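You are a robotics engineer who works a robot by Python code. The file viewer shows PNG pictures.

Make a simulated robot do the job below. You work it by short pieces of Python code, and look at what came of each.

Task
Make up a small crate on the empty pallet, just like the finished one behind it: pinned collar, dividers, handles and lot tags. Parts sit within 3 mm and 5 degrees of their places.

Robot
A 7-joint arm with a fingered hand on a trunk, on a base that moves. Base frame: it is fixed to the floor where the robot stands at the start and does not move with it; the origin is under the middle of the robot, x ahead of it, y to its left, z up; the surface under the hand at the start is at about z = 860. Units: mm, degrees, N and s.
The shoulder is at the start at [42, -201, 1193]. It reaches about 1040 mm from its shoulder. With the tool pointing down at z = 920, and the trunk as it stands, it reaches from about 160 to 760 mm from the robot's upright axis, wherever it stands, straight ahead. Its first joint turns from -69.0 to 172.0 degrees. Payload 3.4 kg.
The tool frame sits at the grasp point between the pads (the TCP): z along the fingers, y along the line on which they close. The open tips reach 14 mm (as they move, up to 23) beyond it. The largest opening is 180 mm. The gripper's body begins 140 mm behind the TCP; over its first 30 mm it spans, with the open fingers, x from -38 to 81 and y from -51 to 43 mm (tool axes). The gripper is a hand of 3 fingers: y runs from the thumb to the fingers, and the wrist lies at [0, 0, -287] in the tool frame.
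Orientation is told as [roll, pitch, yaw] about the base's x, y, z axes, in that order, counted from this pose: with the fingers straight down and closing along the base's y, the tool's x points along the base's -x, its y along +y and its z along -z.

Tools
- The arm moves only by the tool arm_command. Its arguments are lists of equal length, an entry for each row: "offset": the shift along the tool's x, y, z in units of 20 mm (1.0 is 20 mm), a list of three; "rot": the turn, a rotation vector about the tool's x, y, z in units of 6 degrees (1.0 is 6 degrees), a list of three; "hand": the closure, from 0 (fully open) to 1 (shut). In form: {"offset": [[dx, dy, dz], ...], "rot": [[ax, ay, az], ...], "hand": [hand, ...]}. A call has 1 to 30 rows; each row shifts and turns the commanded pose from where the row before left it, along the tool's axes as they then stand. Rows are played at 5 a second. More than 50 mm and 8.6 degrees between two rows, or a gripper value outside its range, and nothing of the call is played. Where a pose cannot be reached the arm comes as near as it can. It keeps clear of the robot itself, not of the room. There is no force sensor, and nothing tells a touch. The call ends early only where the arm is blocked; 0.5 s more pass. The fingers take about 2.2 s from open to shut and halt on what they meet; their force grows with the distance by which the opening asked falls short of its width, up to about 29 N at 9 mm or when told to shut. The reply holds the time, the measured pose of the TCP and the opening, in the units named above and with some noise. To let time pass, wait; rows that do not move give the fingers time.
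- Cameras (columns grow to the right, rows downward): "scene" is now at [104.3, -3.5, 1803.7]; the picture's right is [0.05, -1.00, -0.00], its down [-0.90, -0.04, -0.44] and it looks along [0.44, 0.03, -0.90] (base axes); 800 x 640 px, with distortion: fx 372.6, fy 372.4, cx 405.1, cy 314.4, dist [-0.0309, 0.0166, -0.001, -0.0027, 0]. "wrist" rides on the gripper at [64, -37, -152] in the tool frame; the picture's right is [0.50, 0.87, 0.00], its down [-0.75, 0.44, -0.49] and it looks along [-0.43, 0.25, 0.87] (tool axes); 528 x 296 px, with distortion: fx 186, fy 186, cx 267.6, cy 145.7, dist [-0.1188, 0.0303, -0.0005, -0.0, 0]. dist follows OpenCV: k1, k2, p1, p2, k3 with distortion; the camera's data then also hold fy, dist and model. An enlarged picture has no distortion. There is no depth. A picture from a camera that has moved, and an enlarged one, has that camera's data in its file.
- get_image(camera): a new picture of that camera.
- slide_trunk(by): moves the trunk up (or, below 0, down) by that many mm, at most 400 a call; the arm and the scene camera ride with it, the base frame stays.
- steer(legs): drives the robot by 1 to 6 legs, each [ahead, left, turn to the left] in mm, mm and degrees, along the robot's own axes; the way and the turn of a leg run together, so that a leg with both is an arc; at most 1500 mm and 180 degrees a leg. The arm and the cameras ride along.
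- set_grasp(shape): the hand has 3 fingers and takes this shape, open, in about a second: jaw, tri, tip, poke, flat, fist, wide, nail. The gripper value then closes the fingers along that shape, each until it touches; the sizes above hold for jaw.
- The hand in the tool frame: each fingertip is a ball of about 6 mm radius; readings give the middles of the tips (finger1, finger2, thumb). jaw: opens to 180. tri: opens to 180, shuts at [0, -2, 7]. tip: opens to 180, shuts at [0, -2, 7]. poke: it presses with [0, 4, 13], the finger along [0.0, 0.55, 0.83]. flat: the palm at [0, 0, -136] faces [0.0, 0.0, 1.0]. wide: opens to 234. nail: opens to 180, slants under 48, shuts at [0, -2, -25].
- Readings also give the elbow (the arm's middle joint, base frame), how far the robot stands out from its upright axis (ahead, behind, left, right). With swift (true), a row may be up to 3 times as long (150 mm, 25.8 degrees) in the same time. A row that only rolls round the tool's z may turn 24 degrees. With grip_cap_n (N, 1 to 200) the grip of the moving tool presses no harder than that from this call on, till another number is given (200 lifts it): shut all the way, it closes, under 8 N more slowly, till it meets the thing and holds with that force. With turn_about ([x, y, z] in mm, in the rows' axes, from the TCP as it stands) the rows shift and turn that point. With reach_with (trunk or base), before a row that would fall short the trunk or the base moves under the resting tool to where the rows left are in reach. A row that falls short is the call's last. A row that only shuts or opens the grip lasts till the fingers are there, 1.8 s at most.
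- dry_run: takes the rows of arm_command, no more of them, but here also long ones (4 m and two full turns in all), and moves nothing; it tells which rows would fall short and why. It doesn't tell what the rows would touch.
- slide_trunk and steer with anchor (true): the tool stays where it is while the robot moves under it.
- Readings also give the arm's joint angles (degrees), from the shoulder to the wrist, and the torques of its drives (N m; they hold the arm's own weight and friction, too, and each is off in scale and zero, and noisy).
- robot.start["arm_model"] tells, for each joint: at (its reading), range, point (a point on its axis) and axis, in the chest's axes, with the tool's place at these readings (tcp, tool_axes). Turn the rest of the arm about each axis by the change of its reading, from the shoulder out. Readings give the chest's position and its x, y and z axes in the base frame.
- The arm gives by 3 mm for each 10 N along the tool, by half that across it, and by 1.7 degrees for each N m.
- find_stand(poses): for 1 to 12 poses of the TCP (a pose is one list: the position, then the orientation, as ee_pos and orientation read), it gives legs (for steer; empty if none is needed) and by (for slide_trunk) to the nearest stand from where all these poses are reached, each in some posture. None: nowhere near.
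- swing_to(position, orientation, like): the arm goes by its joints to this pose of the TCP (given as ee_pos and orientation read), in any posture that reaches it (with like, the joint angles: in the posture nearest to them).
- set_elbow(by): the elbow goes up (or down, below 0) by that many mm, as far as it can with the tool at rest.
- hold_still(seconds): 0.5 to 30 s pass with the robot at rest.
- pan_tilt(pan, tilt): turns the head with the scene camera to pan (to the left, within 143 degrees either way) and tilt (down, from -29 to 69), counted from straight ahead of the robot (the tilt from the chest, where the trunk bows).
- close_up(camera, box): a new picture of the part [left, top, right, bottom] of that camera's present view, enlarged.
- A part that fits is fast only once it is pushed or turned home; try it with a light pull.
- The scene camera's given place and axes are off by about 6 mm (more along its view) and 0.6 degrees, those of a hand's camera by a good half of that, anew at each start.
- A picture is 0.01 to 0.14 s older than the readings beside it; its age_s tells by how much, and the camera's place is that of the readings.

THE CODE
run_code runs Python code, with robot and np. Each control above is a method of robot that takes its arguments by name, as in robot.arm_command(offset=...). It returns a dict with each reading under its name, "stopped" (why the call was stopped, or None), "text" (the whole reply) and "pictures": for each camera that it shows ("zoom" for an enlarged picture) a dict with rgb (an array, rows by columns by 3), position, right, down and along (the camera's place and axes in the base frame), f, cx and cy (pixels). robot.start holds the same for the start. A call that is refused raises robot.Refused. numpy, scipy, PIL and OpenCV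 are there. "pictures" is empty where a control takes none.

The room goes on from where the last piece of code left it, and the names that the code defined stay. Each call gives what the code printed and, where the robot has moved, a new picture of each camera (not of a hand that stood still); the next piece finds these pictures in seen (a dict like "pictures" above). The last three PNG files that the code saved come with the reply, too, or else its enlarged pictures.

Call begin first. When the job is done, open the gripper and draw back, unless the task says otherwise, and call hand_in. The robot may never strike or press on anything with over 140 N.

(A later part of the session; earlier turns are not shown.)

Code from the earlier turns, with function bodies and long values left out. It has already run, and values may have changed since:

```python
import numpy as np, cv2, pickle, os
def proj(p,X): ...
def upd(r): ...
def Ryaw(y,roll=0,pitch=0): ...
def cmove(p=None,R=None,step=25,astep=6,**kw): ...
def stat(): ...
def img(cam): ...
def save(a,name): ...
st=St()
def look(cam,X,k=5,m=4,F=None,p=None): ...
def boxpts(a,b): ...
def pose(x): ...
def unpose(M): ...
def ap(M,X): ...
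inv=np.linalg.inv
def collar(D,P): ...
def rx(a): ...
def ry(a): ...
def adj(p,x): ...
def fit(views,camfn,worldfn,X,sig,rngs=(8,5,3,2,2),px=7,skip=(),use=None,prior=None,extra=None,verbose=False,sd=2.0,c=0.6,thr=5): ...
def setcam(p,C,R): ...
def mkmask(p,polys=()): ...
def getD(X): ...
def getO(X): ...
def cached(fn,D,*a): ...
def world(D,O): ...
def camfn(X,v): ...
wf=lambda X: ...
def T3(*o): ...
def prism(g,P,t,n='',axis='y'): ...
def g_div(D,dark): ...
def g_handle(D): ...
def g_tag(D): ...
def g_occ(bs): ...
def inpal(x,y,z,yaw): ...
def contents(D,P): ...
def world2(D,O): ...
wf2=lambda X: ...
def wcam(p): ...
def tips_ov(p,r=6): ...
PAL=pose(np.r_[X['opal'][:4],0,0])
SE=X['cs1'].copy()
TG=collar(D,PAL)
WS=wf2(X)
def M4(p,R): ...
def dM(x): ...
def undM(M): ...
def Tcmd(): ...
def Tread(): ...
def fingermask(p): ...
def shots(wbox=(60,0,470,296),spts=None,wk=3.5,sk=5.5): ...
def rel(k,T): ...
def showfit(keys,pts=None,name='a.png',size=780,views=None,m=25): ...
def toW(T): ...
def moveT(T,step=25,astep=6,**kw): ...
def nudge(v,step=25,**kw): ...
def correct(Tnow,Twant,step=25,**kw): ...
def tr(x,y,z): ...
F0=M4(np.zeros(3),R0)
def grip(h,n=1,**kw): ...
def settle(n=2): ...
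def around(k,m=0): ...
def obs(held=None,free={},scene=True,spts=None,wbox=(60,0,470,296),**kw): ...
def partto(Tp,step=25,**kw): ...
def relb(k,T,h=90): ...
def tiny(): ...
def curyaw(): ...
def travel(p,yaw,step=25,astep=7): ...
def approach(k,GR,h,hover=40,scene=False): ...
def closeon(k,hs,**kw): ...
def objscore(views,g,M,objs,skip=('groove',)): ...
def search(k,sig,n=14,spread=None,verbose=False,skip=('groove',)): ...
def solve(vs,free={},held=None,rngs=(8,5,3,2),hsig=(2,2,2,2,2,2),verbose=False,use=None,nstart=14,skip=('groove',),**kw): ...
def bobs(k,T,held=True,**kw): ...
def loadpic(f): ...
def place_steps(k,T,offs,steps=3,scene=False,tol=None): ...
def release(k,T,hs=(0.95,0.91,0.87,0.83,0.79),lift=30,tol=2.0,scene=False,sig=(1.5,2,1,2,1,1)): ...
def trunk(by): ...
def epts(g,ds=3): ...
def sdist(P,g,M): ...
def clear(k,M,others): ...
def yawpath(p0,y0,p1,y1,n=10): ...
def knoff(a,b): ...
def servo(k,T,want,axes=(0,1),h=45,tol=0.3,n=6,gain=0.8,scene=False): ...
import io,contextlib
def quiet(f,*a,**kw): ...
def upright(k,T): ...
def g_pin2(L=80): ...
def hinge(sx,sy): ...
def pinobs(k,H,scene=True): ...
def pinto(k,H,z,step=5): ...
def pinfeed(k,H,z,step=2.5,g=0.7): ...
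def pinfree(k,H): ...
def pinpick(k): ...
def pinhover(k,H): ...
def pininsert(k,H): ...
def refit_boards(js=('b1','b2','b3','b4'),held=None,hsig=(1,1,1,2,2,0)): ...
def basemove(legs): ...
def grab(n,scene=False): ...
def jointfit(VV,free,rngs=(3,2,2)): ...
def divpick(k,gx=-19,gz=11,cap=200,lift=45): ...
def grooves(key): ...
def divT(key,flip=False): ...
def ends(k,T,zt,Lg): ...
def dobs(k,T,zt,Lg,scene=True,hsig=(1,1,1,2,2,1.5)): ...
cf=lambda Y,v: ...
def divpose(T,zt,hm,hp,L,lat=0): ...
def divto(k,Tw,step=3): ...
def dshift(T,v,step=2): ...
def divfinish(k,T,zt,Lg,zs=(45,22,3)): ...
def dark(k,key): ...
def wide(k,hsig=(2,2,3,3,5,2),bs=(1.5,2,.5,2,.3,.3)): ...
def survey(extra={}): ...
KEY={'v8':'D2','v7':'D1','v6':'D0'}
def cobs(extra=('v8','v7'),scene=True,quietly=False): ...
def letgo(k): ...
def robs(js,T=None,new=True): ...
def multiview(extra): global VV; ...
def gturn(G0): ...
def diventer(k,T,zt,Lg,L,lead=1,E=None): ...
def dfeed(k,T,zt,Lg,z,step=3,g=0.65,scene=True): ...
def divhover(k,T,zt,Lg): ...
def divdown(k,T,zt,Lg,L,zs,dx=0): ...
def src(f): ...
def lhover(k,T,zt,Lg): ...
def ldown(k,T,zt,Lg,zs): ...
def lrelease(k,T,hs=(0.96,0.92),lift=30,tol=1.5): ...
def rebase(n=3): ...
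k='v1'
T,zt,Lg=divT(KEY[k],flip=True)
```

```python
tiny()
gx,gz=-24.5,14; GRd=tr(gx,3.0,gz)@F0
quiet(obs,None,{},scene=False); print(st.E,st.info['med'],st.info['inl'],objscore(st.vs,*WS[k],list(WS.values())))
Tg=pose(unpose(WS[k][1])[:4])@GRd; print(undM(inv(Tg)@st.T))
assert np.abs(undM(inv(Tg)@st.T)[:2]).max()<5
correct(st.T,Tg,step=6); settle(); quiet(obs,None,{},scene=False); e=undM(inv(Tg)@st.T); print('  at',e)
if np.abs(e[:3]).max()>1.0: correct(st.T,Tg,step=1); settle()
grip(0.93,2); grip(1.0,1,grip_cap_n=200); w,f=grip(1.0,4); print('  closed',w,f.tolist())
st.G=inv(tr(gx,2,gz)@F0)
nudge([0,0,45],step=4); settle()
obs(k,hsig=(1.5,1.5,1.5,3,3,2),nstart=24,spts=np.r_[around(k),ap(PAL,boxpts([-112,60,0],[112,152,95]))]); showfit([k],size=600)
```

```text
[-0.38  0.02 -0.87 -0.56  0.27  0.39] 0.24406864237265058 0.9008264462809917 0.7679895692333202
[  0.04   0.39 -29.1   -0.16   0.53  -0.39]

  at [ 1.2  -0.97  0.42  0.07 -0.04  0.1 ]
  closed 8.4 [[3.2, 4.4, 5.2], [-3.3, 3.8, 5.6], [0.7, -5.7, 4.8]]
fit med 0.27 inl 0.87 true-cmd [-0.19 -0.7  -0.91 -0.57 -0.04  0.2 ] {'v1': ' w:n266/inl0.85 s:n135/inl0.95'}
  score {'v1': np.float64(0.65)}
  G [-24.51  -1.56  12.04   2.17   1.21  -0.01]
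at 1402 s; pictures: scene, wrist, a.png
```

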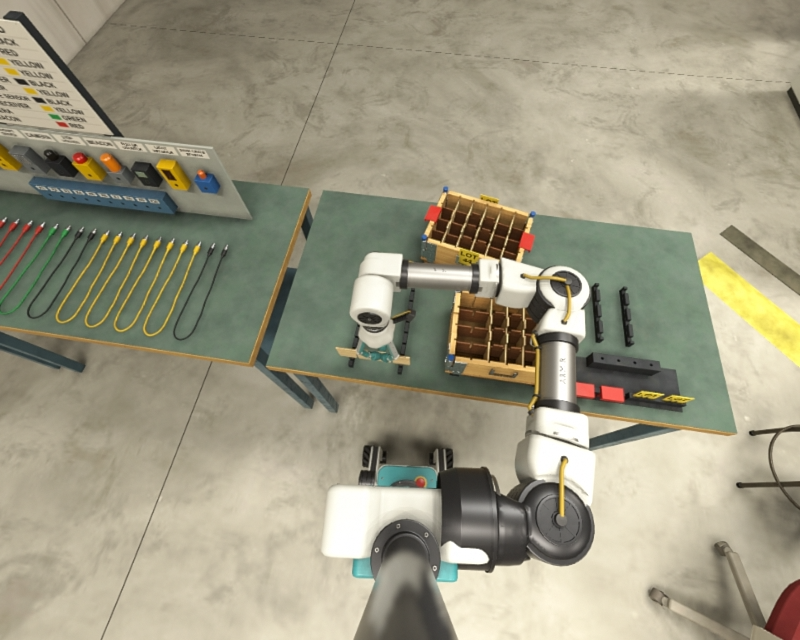

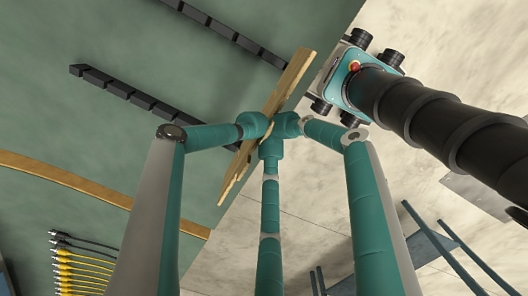

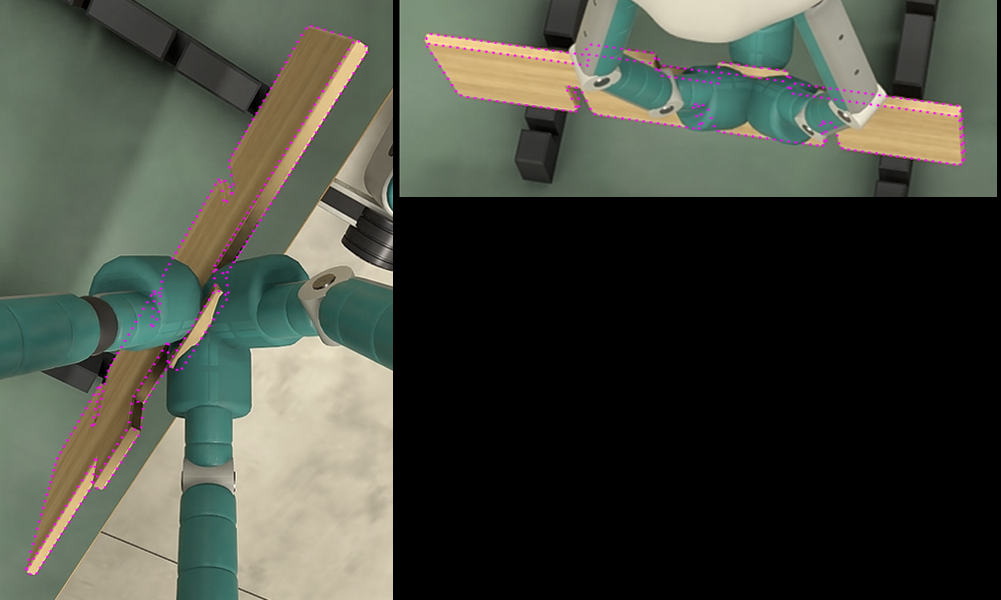

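```python
try:
    E=lhover(k,T,zt,Lg); stat(); rebase()
    E=diventer(k,T,zt,Lg,100,lead=1)
finally: showfit([k,'b3','b4'],size=600)
```

```text
z 94.8 x -0.02 y 0.88 rot [ 0.14  0.19 -0.06] | -end lat 1.15/1.15 gap 1.0 h 14.9 | +end lat 0.93/0.93 gap 1.5 h 14.2 | G [-24.6  -1.5  12.8   2.5   1.6   0.1] sc 0.83 m0.29
pos [ 529.5   91.9 1087.1] ori [2.7, -1.4, 173.7] meas-cmd [ 0.27 -1.24  0.13] w 8.8 J [92.3, 45.0, -81.4, 97.4, -88.1, 102.6, -31.3] T [27.09, -0.12, 14.28, -0.81, 0.91, -0.11, -0.05]
rebased [ 0.21 -1.34  0.23]
  z 87.2 x 2.29 y 0.13 rot [-0.28  1.93 -0.07] | -end lat -0.07/-0.07 gap 1.4 h 10.3 | +end lat -0.32/-0.32 gap 1.2 h 3.6 | G [-24.6  -1.5  12.7   2.5   1.6   0.1] sc 0.82 m0.28
  z 78.2 x 2.01 y -0.57 rot [-0.14  2.18  0.2 ] | -end lat -1.08/-1.08 gap 0.8 h 1.8 | +end lat -0.38/-0.37 gap 1.8 h -5.8 | G [-24.5  -1.4  12.8   2.4   1.8  -0.2] sc 0.79 m0.30
  z 78.5 x 2.39 y -0.03 rot [-0.29  2.01 -0.02] | -end lat -0.31/-0.31 gap 1.4 h 1.8 | +end lat -0.41/-0.38 gap 1.2 h -5.2 | G [-24.5  -1.5  12.7   2.5   1.6   0.1] sc 0.8 m0.30
  z 68.6 x 2.84 y 0.01 rot [-0.14  2.16 -0.17] | -end lat 0.16/0.18 gap 1.7 h -7.8 | +end lat -0.44/-0.40 gap 0.9 h -15.4 | G [-24.5  -1.5  12.7   2.4   1.8   0.2] sc 0.77 m0.30
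at 1425 s; pictures: scene, wrist, a.png
```

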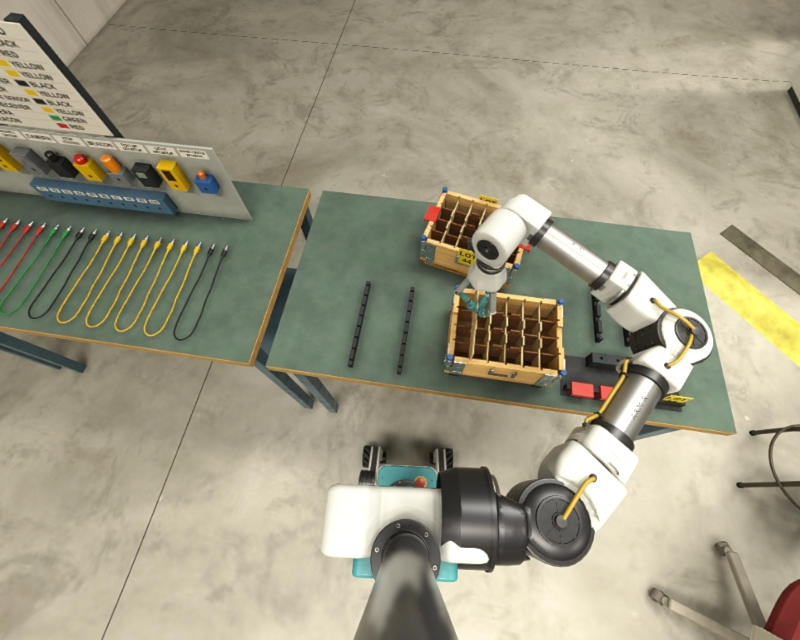

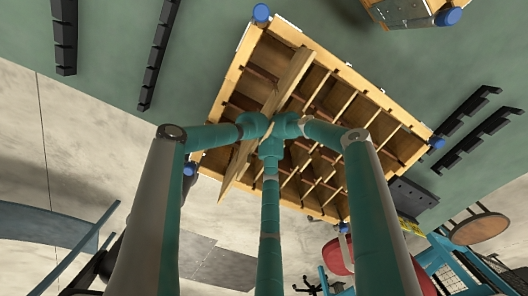

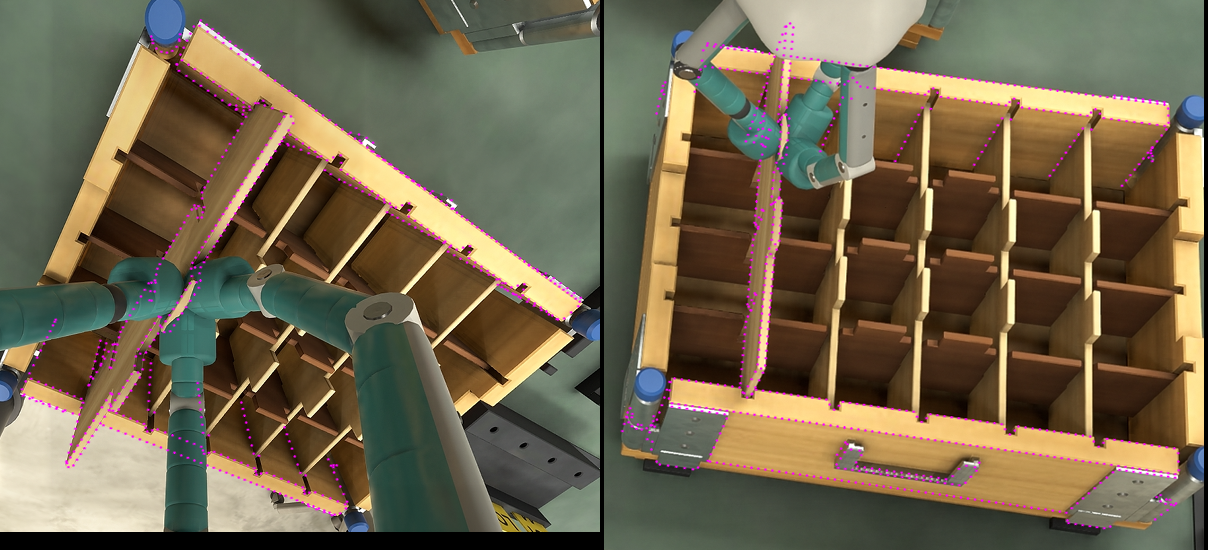

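```python
try:
    Td=ldown(k,T,zt,Lg,(48,35,27,15,4))
    lrelease(k,T)
finally: showfit([k,'v6','v7','v8'],size=600)
```

```text
z 62.7 x -0.55 y 0.36 rot [-0.17  0.36 -0.09] | -end lat 0.33/0.38 gap 0.3 h -16.9 | +end lat 0.01/0.06 gap 2.2 h -18.2 | G [-24.5  -1.5  12.8   2.5   1.7   0.1] sc 0.77 m0.31
  z 48.5 x -0.71 y 0.01 rot [-0.17 -0.09 -0.18] | -end lat 0.14/0.23 gap 0.6 h -31.9 | +end lat -0.50/-0.40 gap 1.8 h -31.6 | G [-24.5  -1.5  12.8   2.5   1.8   0.2] sc 0.78 m0.31
  z 34.6 x -0.23 y 0.90 rot [-0.09  0.2  -0.11] | -end lat 1.00/1.07 gap 0.8 h -45.4 | +end lat 0.60/0.67 gap 1.7 h -46.1 | G [-24.5  -1.6  12.8   2.9   2.1   0.1] sc 0.77 m0.32
  z 26.2 x -0.09 y 0.48 rot [-0.11 -0.17  0.01] | -end lat 0.34/0.44 gap 1.3 h -54.3 | +end lat 0.39/0.49 gap 1.1 h -53.7 | G [-24.9  -1.6  13.4   2.8   1.7   0.5] sc 0.78 m0.34
  z 14.4 x 0.91 y 0.07 rot [ 0.01  0.58 -0.17] | -end lat 0.38/0.37 gap 1.5 h -64.8 | +end lat -0.22/-0.23 gap 1.0 h -66.9 | G [-24.5  -1.7  13.4   2.8   2.5   0.7] sc 0.82 m0.38
  z 4.6 x 0.23 y -0.07 rot [ 0.02  0.49 -0.15] | -end lat 0.21/0.19 gap 0.9 h -74.8 | +end lat -0.31/-0.32 gap 1.6 h -76.5 | G [-24.6  -1.6  13.4   2.7   2.4   0.7] sc 0.82 m0.35

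  opened [[10.7, 6.7, 7.4], [-11.0, 6.9, 7.3], [-0.3, -13.1, 6.8]] [ 0.42  0.45 -0.1   0.35  0.09 -0.18] {'v1': np.float64(0.83)}

  lifted [ 0.3   0.79  0.19  0.04 -0.03 -0.18] {'v1': np.float64(0.86)}
at 1445 s; pictures: scene, wrist, a.png
```

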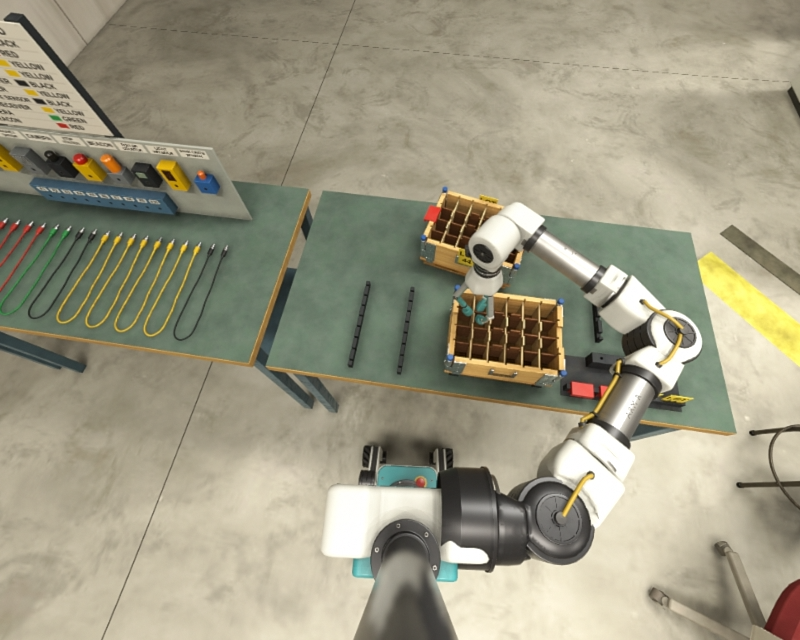

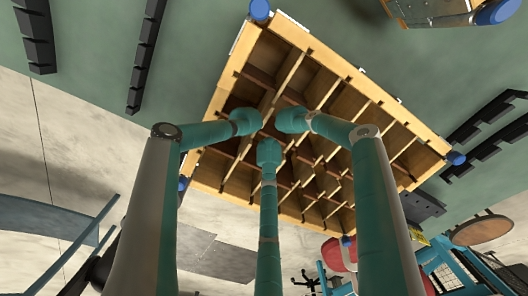

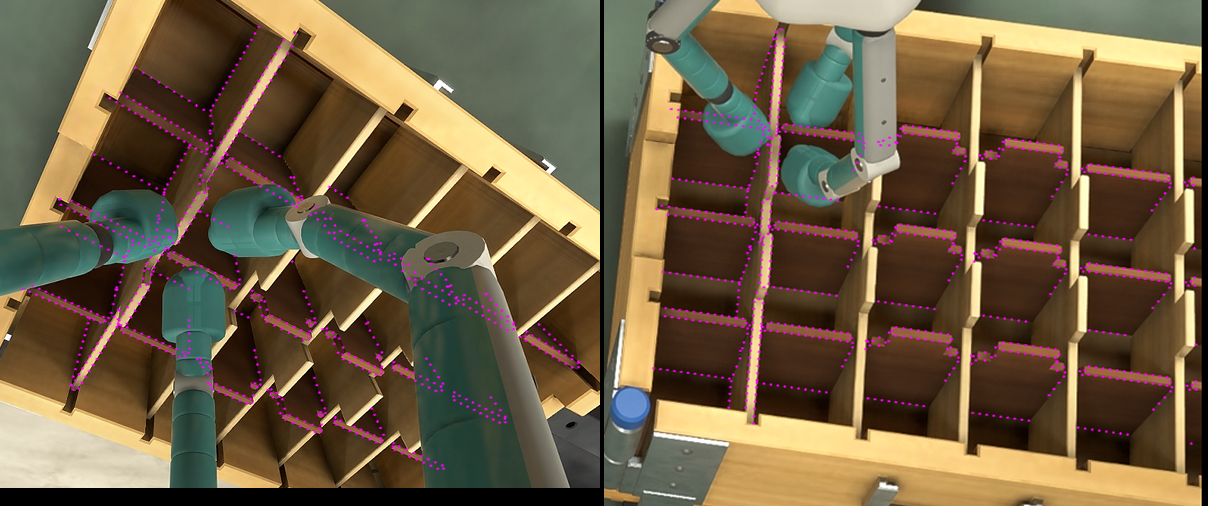

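```python
tiny()
for i in range(5): TG['V%d'%i]=TG['V%d'%i]@pose([0,0,0,180])
multiview(['v1','v2','v3','v4','v5','v6','v7','v8']); stat()
p=look('scene',boxpts([370,-170,900],[620,170,1020]),k=5.5); save(p['rgb'],'a.png')
```

```text
joint 0.1604534401287933 0.9121076233183857
pal [-0.02  0.01 -0.01 -0.01 -0.02 -0.  ]
b1 [-0.02  1.01 -0.41  0.07 -0.01  0.1 ]
b2 [ 0.51 -0.45 -0.21  0.24  0.01 -0.18]
b3 [ 0.12 -0.49 -0.32  0.11 -0.03 -0.01]
b4 [ 0.51  0.68 -0.32  0.    0.02 -0.11]
v1 [-0.46  0.62 -0.25  0.06  0.03 -0.19]
v2 [-0.63  0.58 -0.21 -0.04 -0.05 -0.17]
v3 [-0.18 -0.14 -0.2  -0.07 -0.03 -0.17]
v4 [-0.19 -0.22 -0.25 -0.08 -0.02 -0.16]
v5 [-0.26 -0.25 -0.29 -0.04 -0.05 -0.18]
v6 [-0.08 -0.12 -0.26 -0.05 -0.02 -0.07]
v7 [-0.2  -0.21 -0.27 -0.06 -0.05 -0.09]
v8 [-0.37 -0.34 -0.25 -0.07 -0.03 -0.07]
pin [ 104.03 -144.34  101.28   -0.13   -0.31]
pin [-103.75 -144.49  101.27    0.08    0.28]
pin [104.61 143.88 101.36   0.08  -0.15]
pin [-103.29  144.52  101.46    0.12   -0.04]
pos [ 521.1  260.8 1077.8] ori [0.3, 0.4, 83.6] meas-cmd [ 1.1  0.8 -2.2] w 15.8 J [92.3, 24.6, -80.5, 92.3, -88.4, 100.5, 74.2] T [29.41, -0.24, 14.12, -0.39, 0.89, -0.13, -0.04]
at 1469 s; pictures: scene, wrist, a.png
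```

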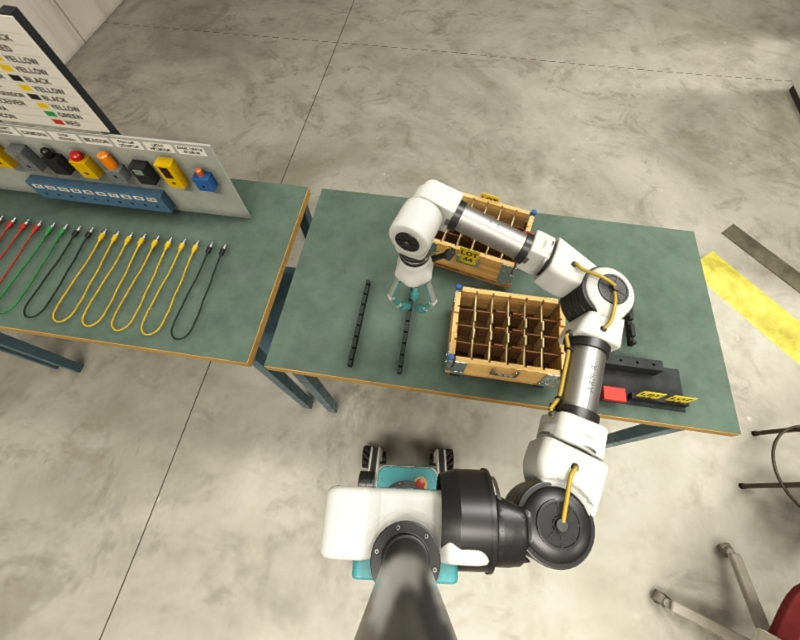

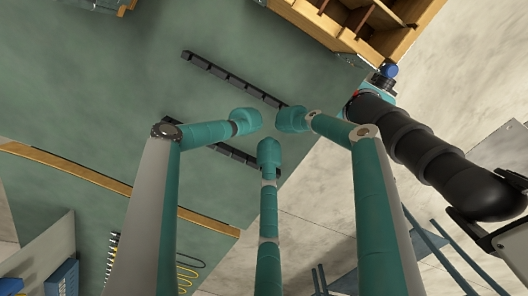

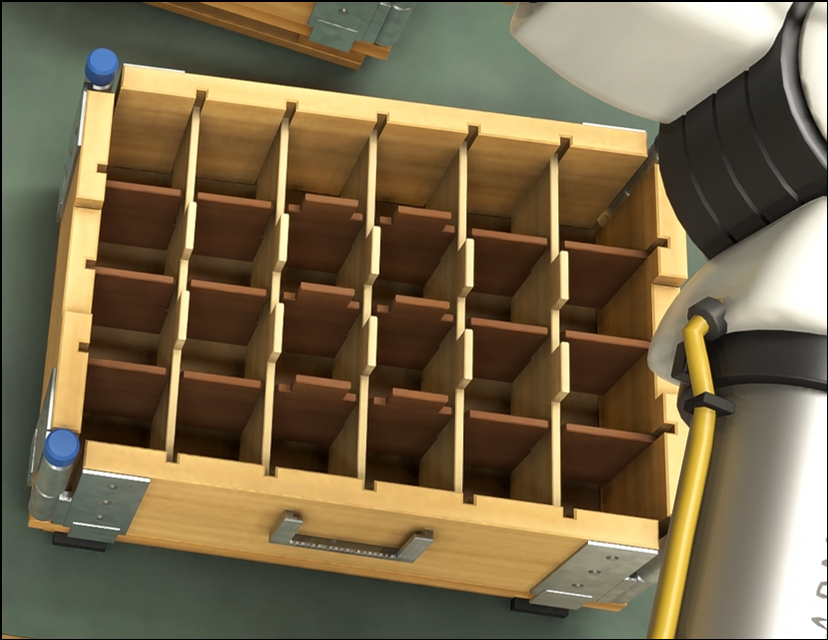

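```python
nudge([0,0,40]); 
basemove([[0,-259,0]]); upd(robot.hold_still(seconds=7)); st.cp=st.p.copy(); st.cR=st.R.copy(); stat(); print(st.r['robot x, y, heading'],st.r['trunk travel left (down, up)'])
cmove([520,200,1110],Ryaw(83.74)); stat()
p=look('scene',boxpts([320,-520,860],[430,-170,950]),k=6); save(p['rgb'],'a.png')
```

```text
[28.9, 259.2, -0.2] -> [31.8, 4.8, -0.1] [518.3, -7.5, 1117.9] [0.4, 0.0, 83.8] None
pos [ 519.    1. 1117.] ori [0.3, 0.4, 83.8] meas-cmd [0. 0. 0.] w 15.8 J [95.3, 24.4, -80.3, 91.4, -85.6, 102.0, 74.0] T [29.13, 0.17, 13.74, -1.05, 0.83, -0.1, -0.04]
[30.6, 0.9, -0.2] [-406.0, 136.0]
pos [ 517.2  199.8 1109.9] ori [0.0, 0.0, 83.9] meas-cmd [-2.8 -0.2 -0.1] w 15.8 J [99.4, -3.4, -84.8, 66.8, -84.2, 97.6, 77.2] T [29.82, 1.09, 13.13, -1.43, 0.76, -0.18, 0.0]
at 1483 s; pictures: scene, wrist, a.png
```

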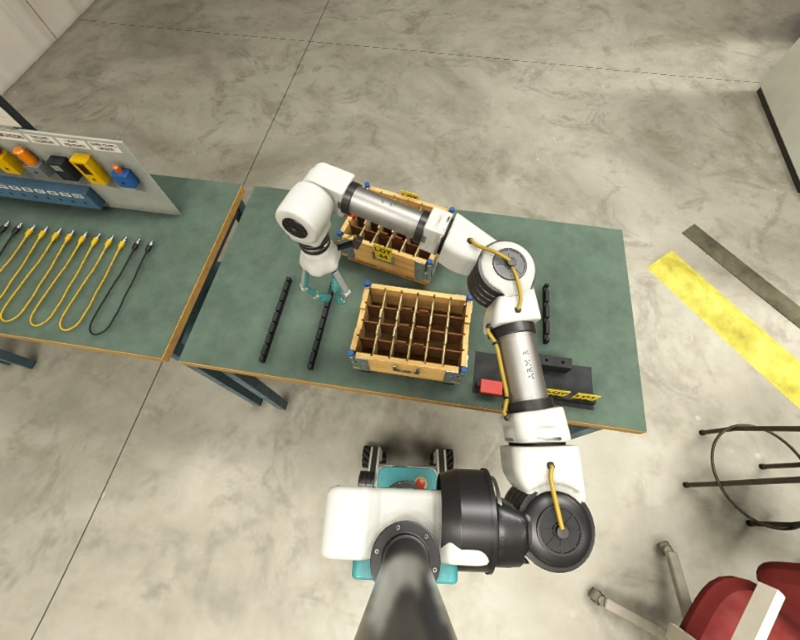

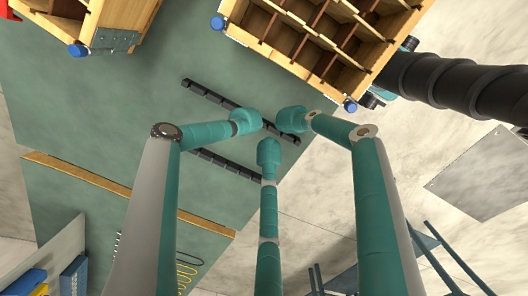

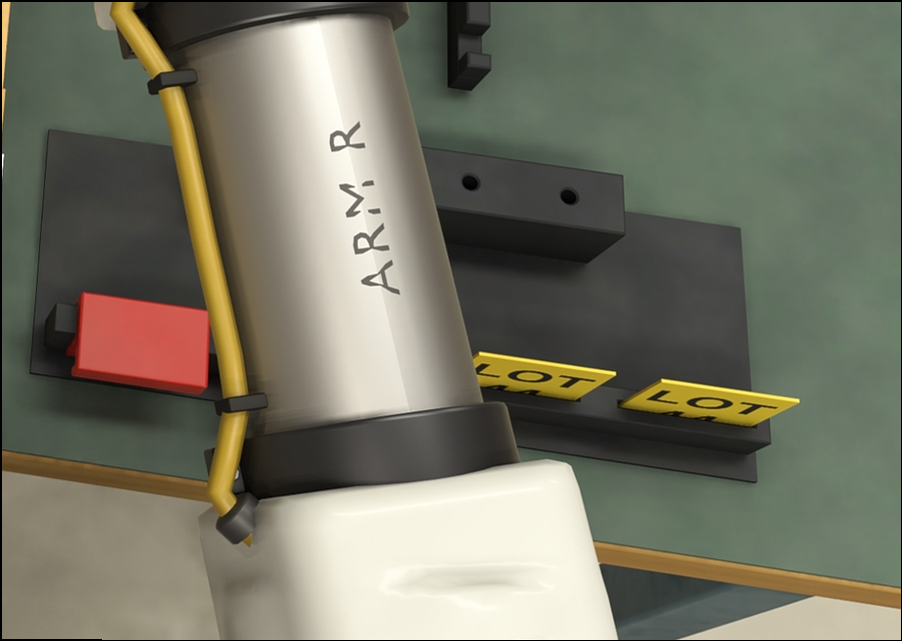

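```python
cmove([480,0,1110],Ryaw(83.74))
basemove([[0,150,0]]); upd(robot.hold_still(seconds=7)); st.cp=st.p.copy(); st.cR=st.R.copy(); stat(); print(st.r['robot x, y, heading'],st.r['trunk travel left (down, up)'])
travel([380,-240,1100],83.74); travel([375,-235,985],83.74); settle(); stat()
obs(None,{'h1':[1,1,.5,.5,.5,.5],'h2':[1,1,.5,.5,.5,.5]},scene=True,spts=boxpts([330,-500,860],[500,-100,1000]))
print(st.Y['oh1'],st.Y['oh2'],st.Y['cs'],st.Y['cw']); showfit(['h1','h2'])
```

```text
[30.6, 0.9, -0.2] -> [29.3, 153.1, -0.0] [480.0, 130.6, 1111.4] [0.0, -0.7, 83.7] None
pos [ 478.8  142.1 1110.6] ori [0.1, -0.1, 83.6] meas-cmd [0. 0. 0.] w 15.8 J [97.8, 26.9, -82.4, 99.3, -82.2, 99.5, 79.8] T [28.6, 0.08, 13.63, -1.39, 0.84, -0.08, 0.01]
[34.3, 146.2, 0.2] [-396.0, 146.0]
pos [ 376.5 -234.4  985. ] ori [-0.1, 0.0, 83.7] meas-cmd [1.5 0.6 0. ] w 15.8 J [80.5, 90.3, -81.0, 120.7, -91.2, 88.7, 36.8] T [11.83, 3.74, 12.61, -0.59, 0.76, -0.19, -0.06]
fit med 0.29 inl 0.92 true-cmd [ 1.86 -0.74 -0.26 -0.06 -0.03 -0.14] {'h1': ' w:n50/inl0.92 s:n87/inl0.91', 'h2': ' w:n113/inl1.00 s:n86/inl0.88'}
  score {'h1': np.float64(0.75), 'h2': np.float64(0.73)}
[-0.09 -0.05  0.06  0.13 -0.11 -0.01] [-0.04  0.01  0.24 -0.13  0.07  0.05] [-0.21 -1.27  0.08 -0.05  0.01  0.01] [ 0.03 -0.2  -0.29  0.02  0.02  0.13]
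at 1505 s; pictures: scene, wrist, a.png
```

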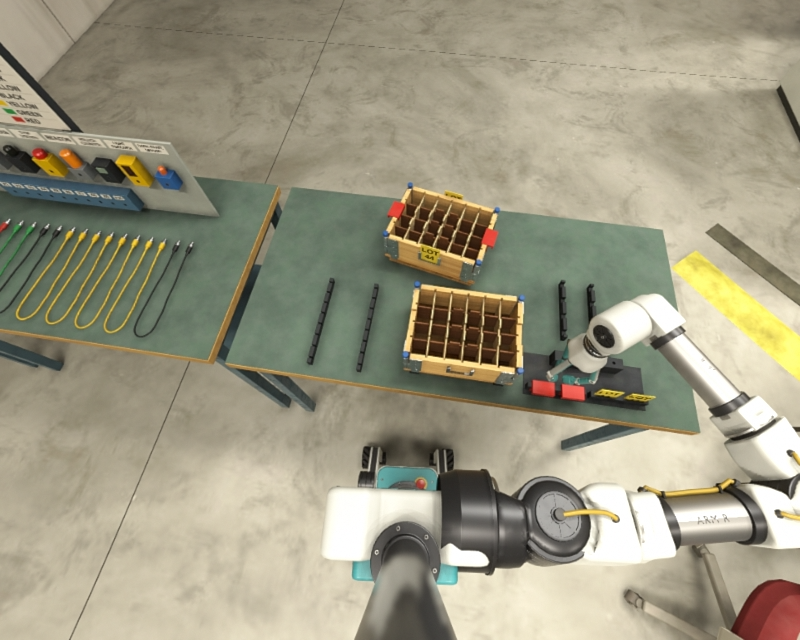

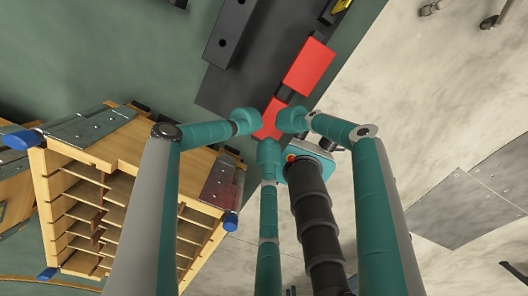

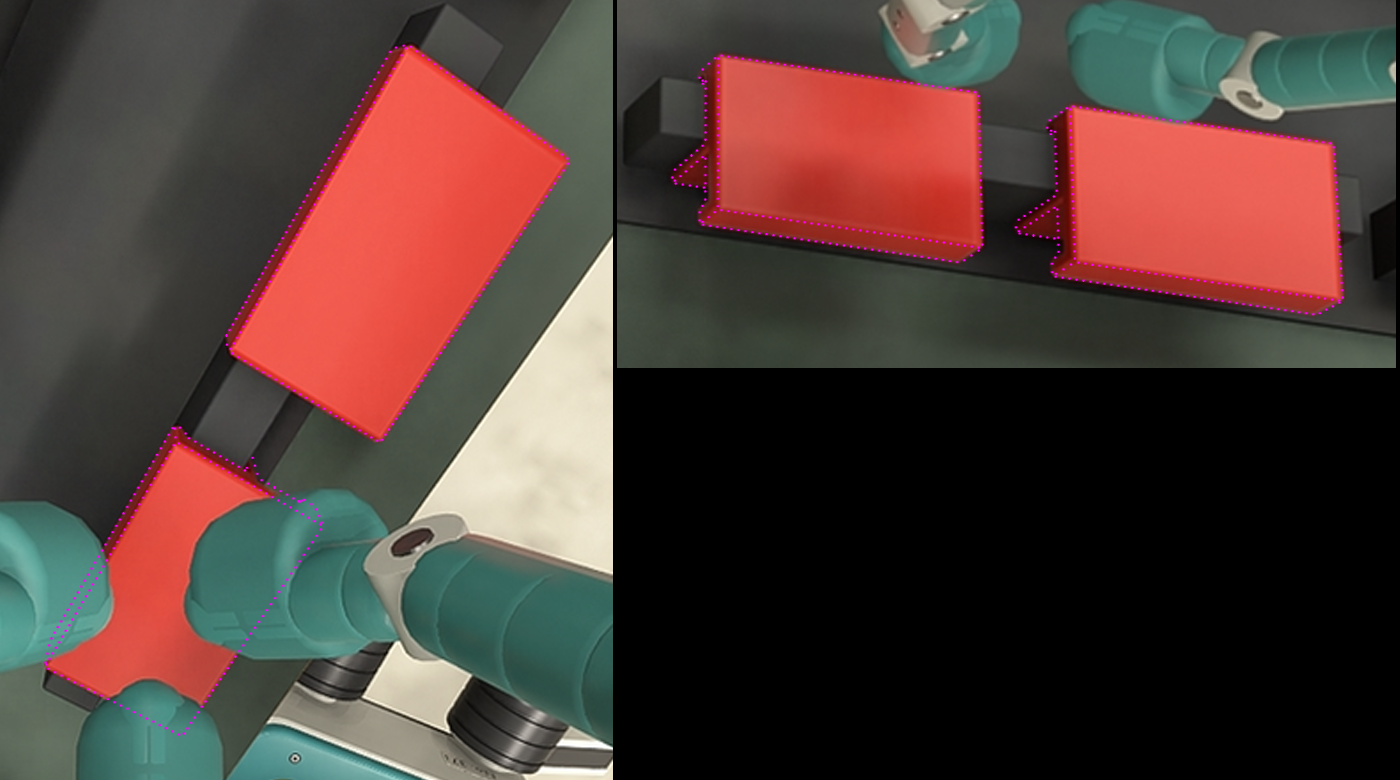

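```python
k='h1'; GRh=tr(0,17,0)@F0
grip(0.62,2)
Tg=pose(unpose(WS[k][1])[:4])@GRh
correct(st.T,tr(0,0,28)@Tg,step=10); settle(); quiet(obs,None,{},scene=False); print(undM(inv(Tg)@st.T),st.info['med'])
correct(st.T,Tg,step=5); settle(); quiet(obs,None,{},scene=False); e=undM(inv(Tg)@st.T); print('at',e)
if np.abs(e[:3]).max()>0.8: correct(st.T,Tg,step=1); settle()
print(grip(0.70,2,grip_cap_n=4)); print(grip(0.80,4)); 
quiet(obs,None,{k:[1,1,1,3,1,1]},scene=True); print(st.Y['o'+k],st.sc, 'tool',undM(inv(Tg)@st.T)); showfit([k],m=80)
```

```text
[  0.71  -0.08 -28.71   0.04   0.07   0.19] 0.4524718775930648

at [-1.35 -0.19 -0.81  0.01 -0.1  -0.32]
(53.3, array([[ 29.4,  17.2,   8.3],
       [-29.5,  16.2,   6.1],
       [ -0.3, -34. ,   8.3]]))
(44.6, array([[ 21. ,  14. ,   7.1],
       [-20.7,  14.4,   7.1],
       [  0.4, -32.2,   6.9]]))

[-0.33  0.64  0.23  0.1  -0.79 -0.05] {'h1': np.float64(0.68)} tool [ 0.82  0.02 -0.06 -0.01 -0.12  0.18]
at 1515 s; pictures: scene, wrist, a.png
```

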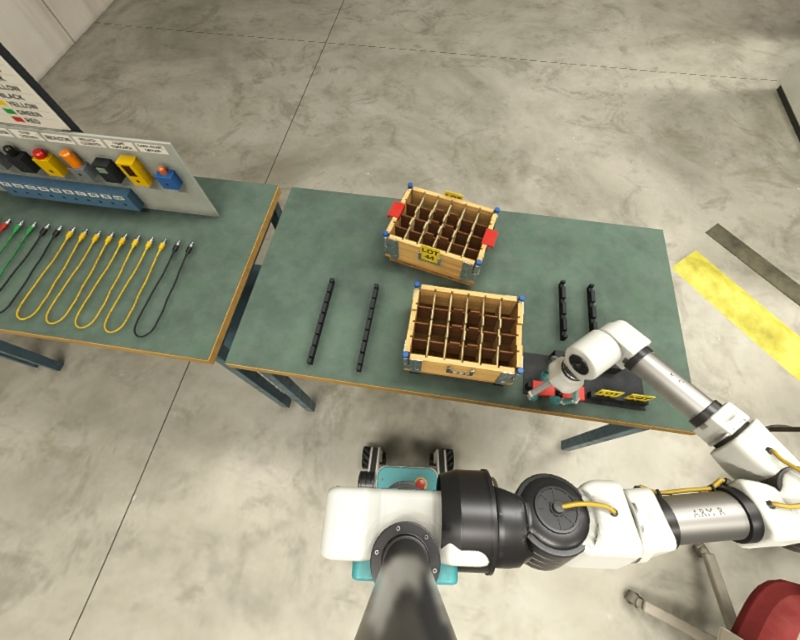

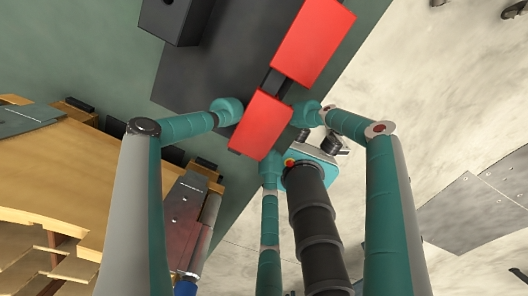

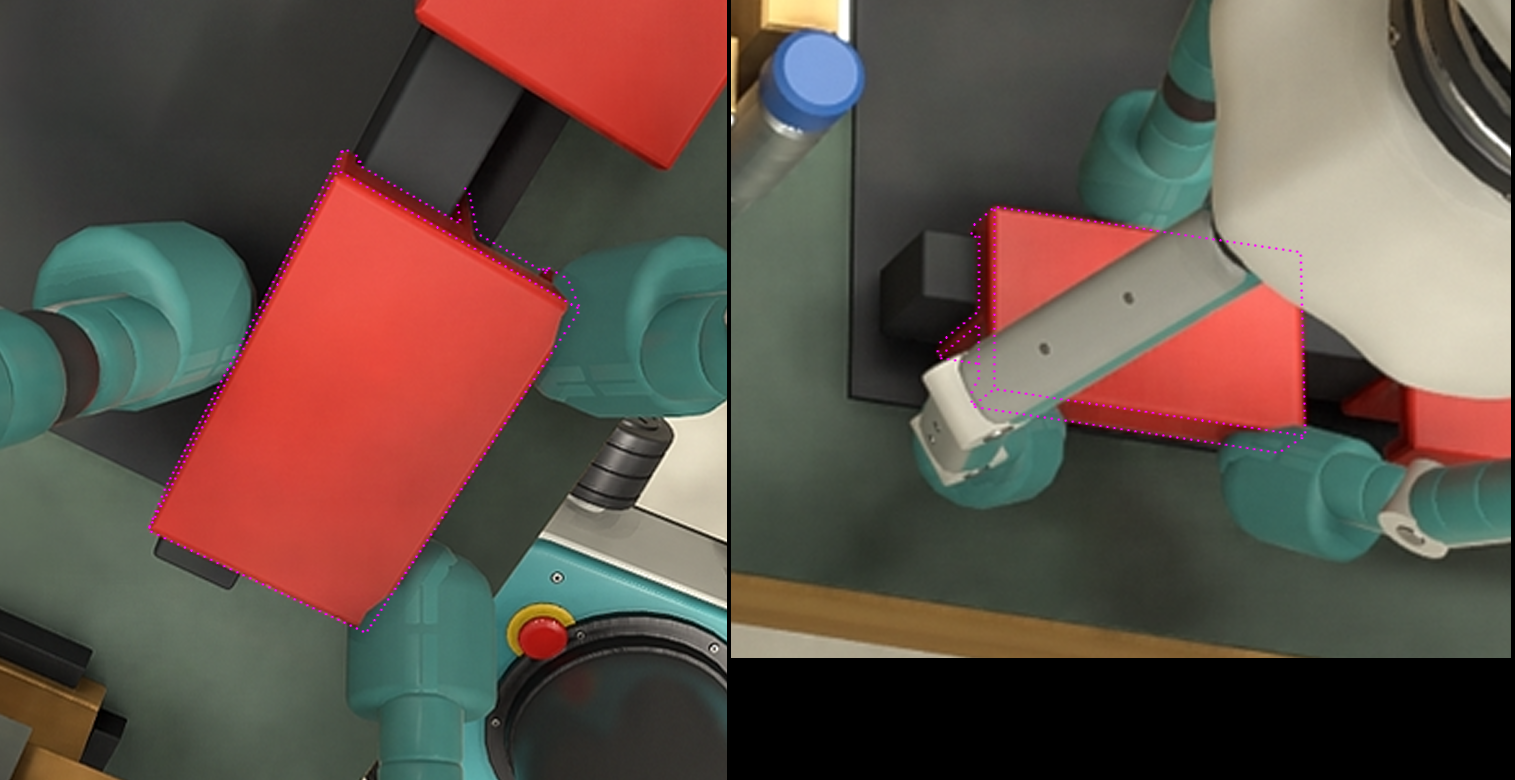

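```python
print(grip(0.80,2,grip_cap_n=200)); print(grip(0.82,3))
st.G=inv(st.T)@WS[k][1]; print(undM(st.G@F0))
nudge([0,0,40],step=4); settle()
obs(k,hsig=(1.5,2.5,1.5,4,3,3),nstart=20,spts=np.r_[around(k),ap(PAL,boxpts([-112,-152,0],[0,-100,95]))]); print(st.r['fingertips']); showfit([k],m=80,size=600)
```

```text
(40.2, array([[  5.7,  10.7,   2.6],
       [ -4.5,  11. ,   3.8],
       [ -0.8, -31.8,   7.5]]))
(41.5, array([[  9. ,  10.2,   4.1],
       [ -8.9,  11.8,   3.7],
       [  0.4, -31.9,   7.1]]))
[ -0.54 -16.38  -0.17  -0.15  -0.77  -0.13]
fit med 0.21 inl 0.88 true-cmd [ 1.79 -1.32  0.95  0.01 -0.05 -0.19] {'h1': ' w:n120/inl0.87 s:n43/inl0.81'}
  score {'h1': np.float64(0.61)}
  G [ -0.51 -18.4   -1.56   1.    -1.01  -0.45]
[[9.0, 10.2, 4.1], [-8.0, 11.5, 4.1], [0.4, -31.9, 7.1]]
at 1521 s; pictures: scene, wrist, a.png
```

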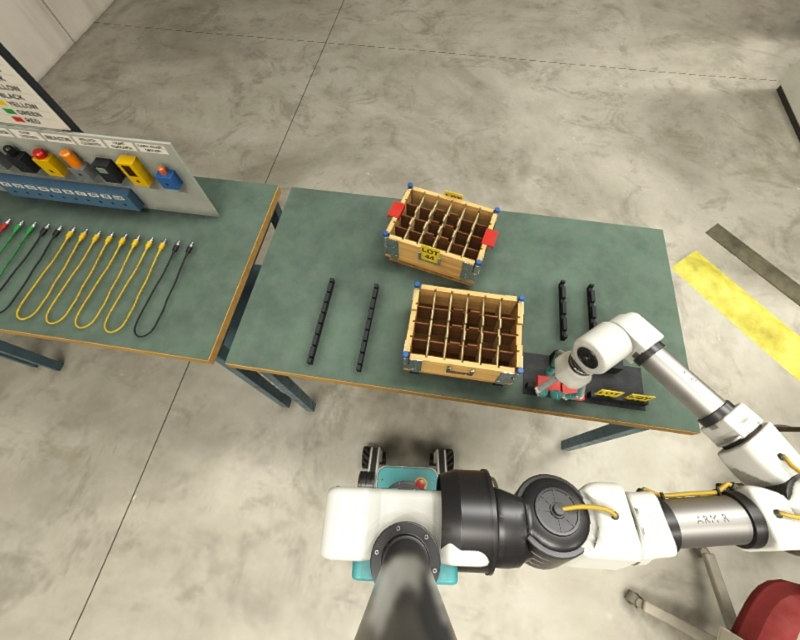

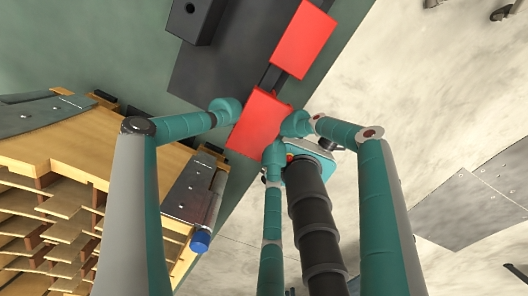

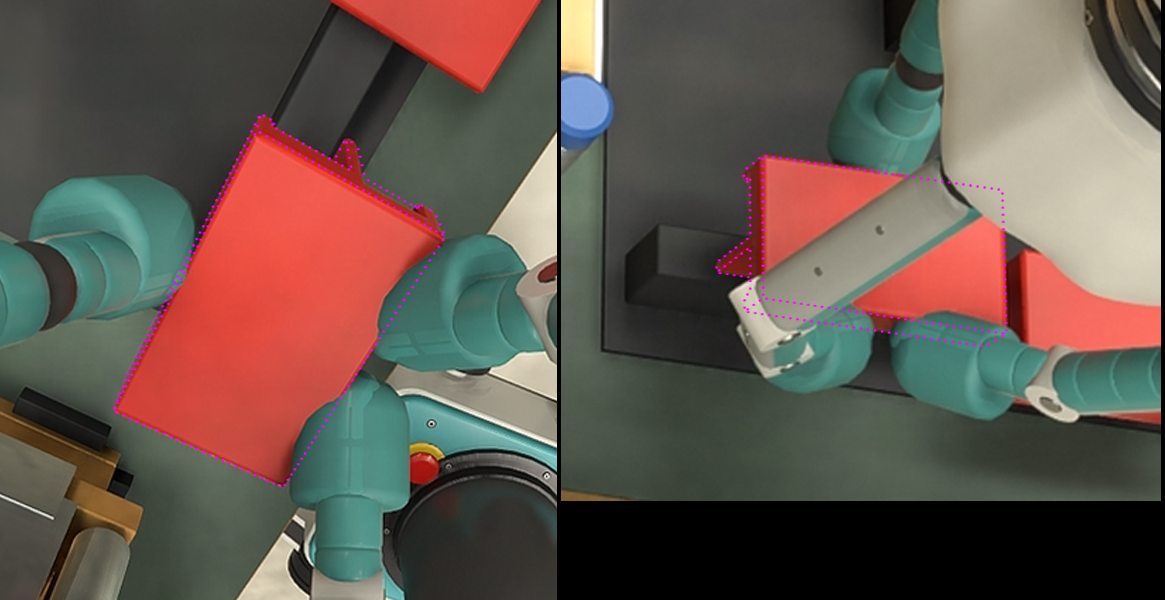

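```python
KEY.update({'h1':'HR','h2':'HL'})
def hobs(k,T,scene=True,hsig=(1,1,1,2,2,1.5),nstart=16):
    vs=shots((60,0,470,296),ap(inv(st.B),np.r_[ap(T,boxpts([-115,-90,-70],[115,45,20])),around(k)]) if scene else None); st.raw=vs
    with contextlib.redirect_stdout(io.StringIO()): solve(vs,{},k,hsig=hsig,nstart=nstart)
    r=rel(k,T); print('  rel',r,'| G',undM(st.G@F0).round(1),'sc',st.sc[k],'m%.2f'%st.info['med']); return r
T=WS['b1'][1]@tr(0,0,0.95+0.2); print(unpose(T))
nudge([0,0,1080-st.cp[2]],step=12); travel([470,-165,1080],173.74,step=15,astep=5)
partto(T@tr(0,2,48),step=8,astep=2); settle(); rebase()
r=hobs(k,T,hsig=(1.5,1.5,1.5,3,3,2)); stat(); showfit([k,'b1'],size=700)
```

```text
[ 478.19 -137.77  996.42  173.83    0.07   -0.01]
rebased [ 0.9  -0.86  1.05]
  rel [-1.79  2.67 50.15 -0.82  0.69  0.27] | G [ -0.6 -18.3  -2.1   1.9  -0.3  -0.6] sc 0.67 m0.18
pos [ 477.3 -159.  1044.2] ori [1.0, 1.0, 173.5] meas-cmd [ 0.   -0.07 -0.07] w 42.2 J [83.0, 68.1, -72.2, 108.9, -91.3, 101.0, -43.5] T [20.22, 2.01, 13.38, -0.51, 0.8, -0.13, -0.07]
at 1532 s; pictures: scene, wrist, a.png
```

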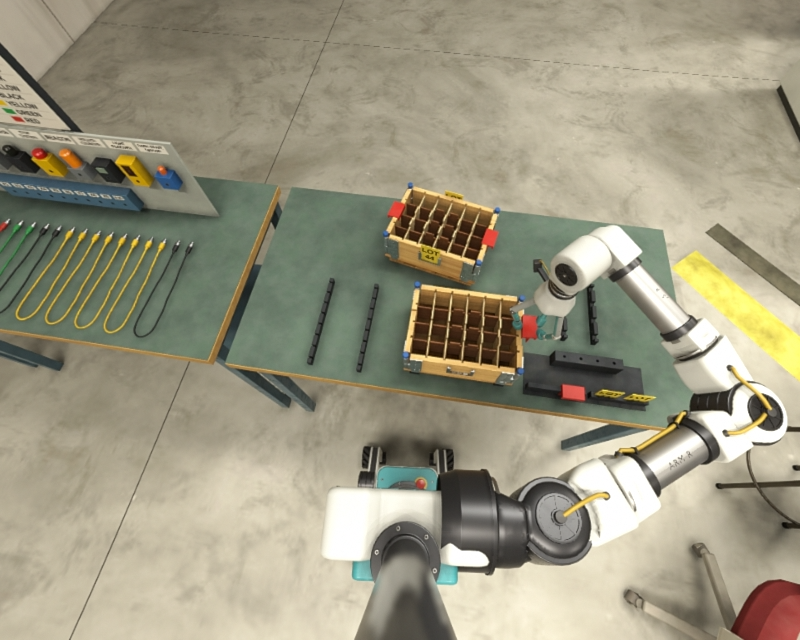

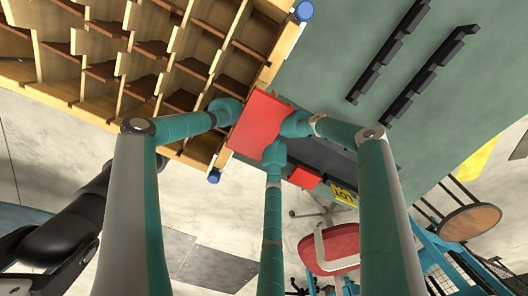

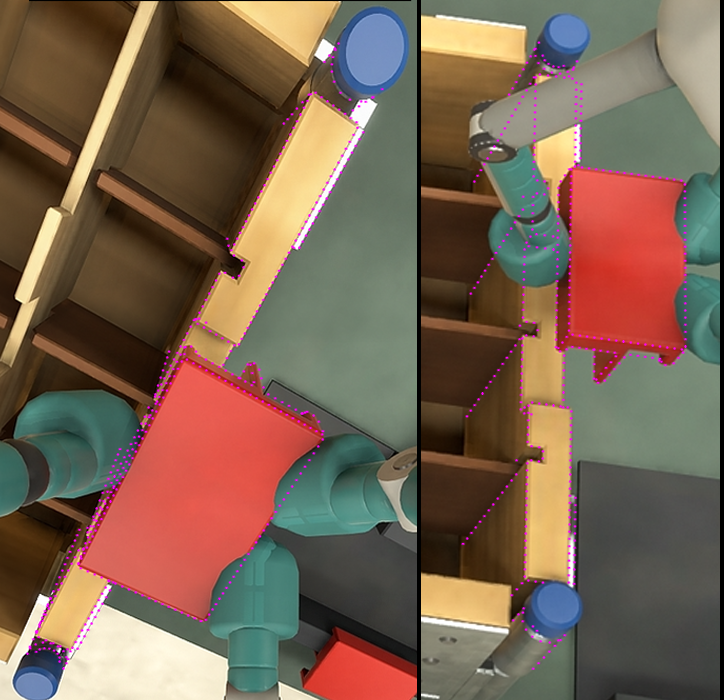

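```python
def hto(k,Tw,step=3): correct(WS[k][1],Tw,step=step,astep=1.0); settle()
hto(k,T@tr(0,2.5,40)); r=hobs(k,T); assert r[1]>0.8 and st.sc[k]>0.5
hto(k,T@tr(0,1.8,19)); r=hobs(k,T)
pw=look('wrist',ap(WS[k][1],boxpts([-45,-15,-40],[-20,30,0])),k=6); ps=look('scene',ap(WS[k][1],boxpts([10,-15,-40],[45,30,0])),k=6,p=adj(img('scene'),SE))
def side(ims,H=600):
    import cv2
    return np.concatenate([cv2.resize(i,(int(i.shape[1]*H/i.shape[0]),H),interpolation=cv2.INTER_CUBIC) for i in ims],1)
def crop(p,pts,m=10):
    uv=proj(p,pts); H,W=p['rgb'].shape[:2]; a=np.clip(uv.min(0)-m,0,[W,H]).astype(int); b=np.clip(uv.max(0)+m,0,[W,H]).astype(int); return p['rgb'][a[1]:b[1],a[0]:b[0]]
save(side([crop(pw,ap(WS[k][1],boxpts([-40,-12,-40],[-20,28,0]))),crop(adj(ps,SE),ap(WS[k][1],boxpts([15,-12,-40],[40,28,0])))]),'a.png')
```

```text
rel [ 0.2   2.54 39.71 -0.36  0.28 -0.16] | G [ -0.6 -18.3  -2.1   1.9  -0.2  -0.6] sc 0.69 m0.19
  rel [-0.12  0.84 19.41  0.1   0.25 -0.06] | G [ -0.6 -18.3  -2.1   1.9  -0.3  -0.7] sc 0.64 m0.20
at 1537 s; pictures: scene, wrist, a.png
```

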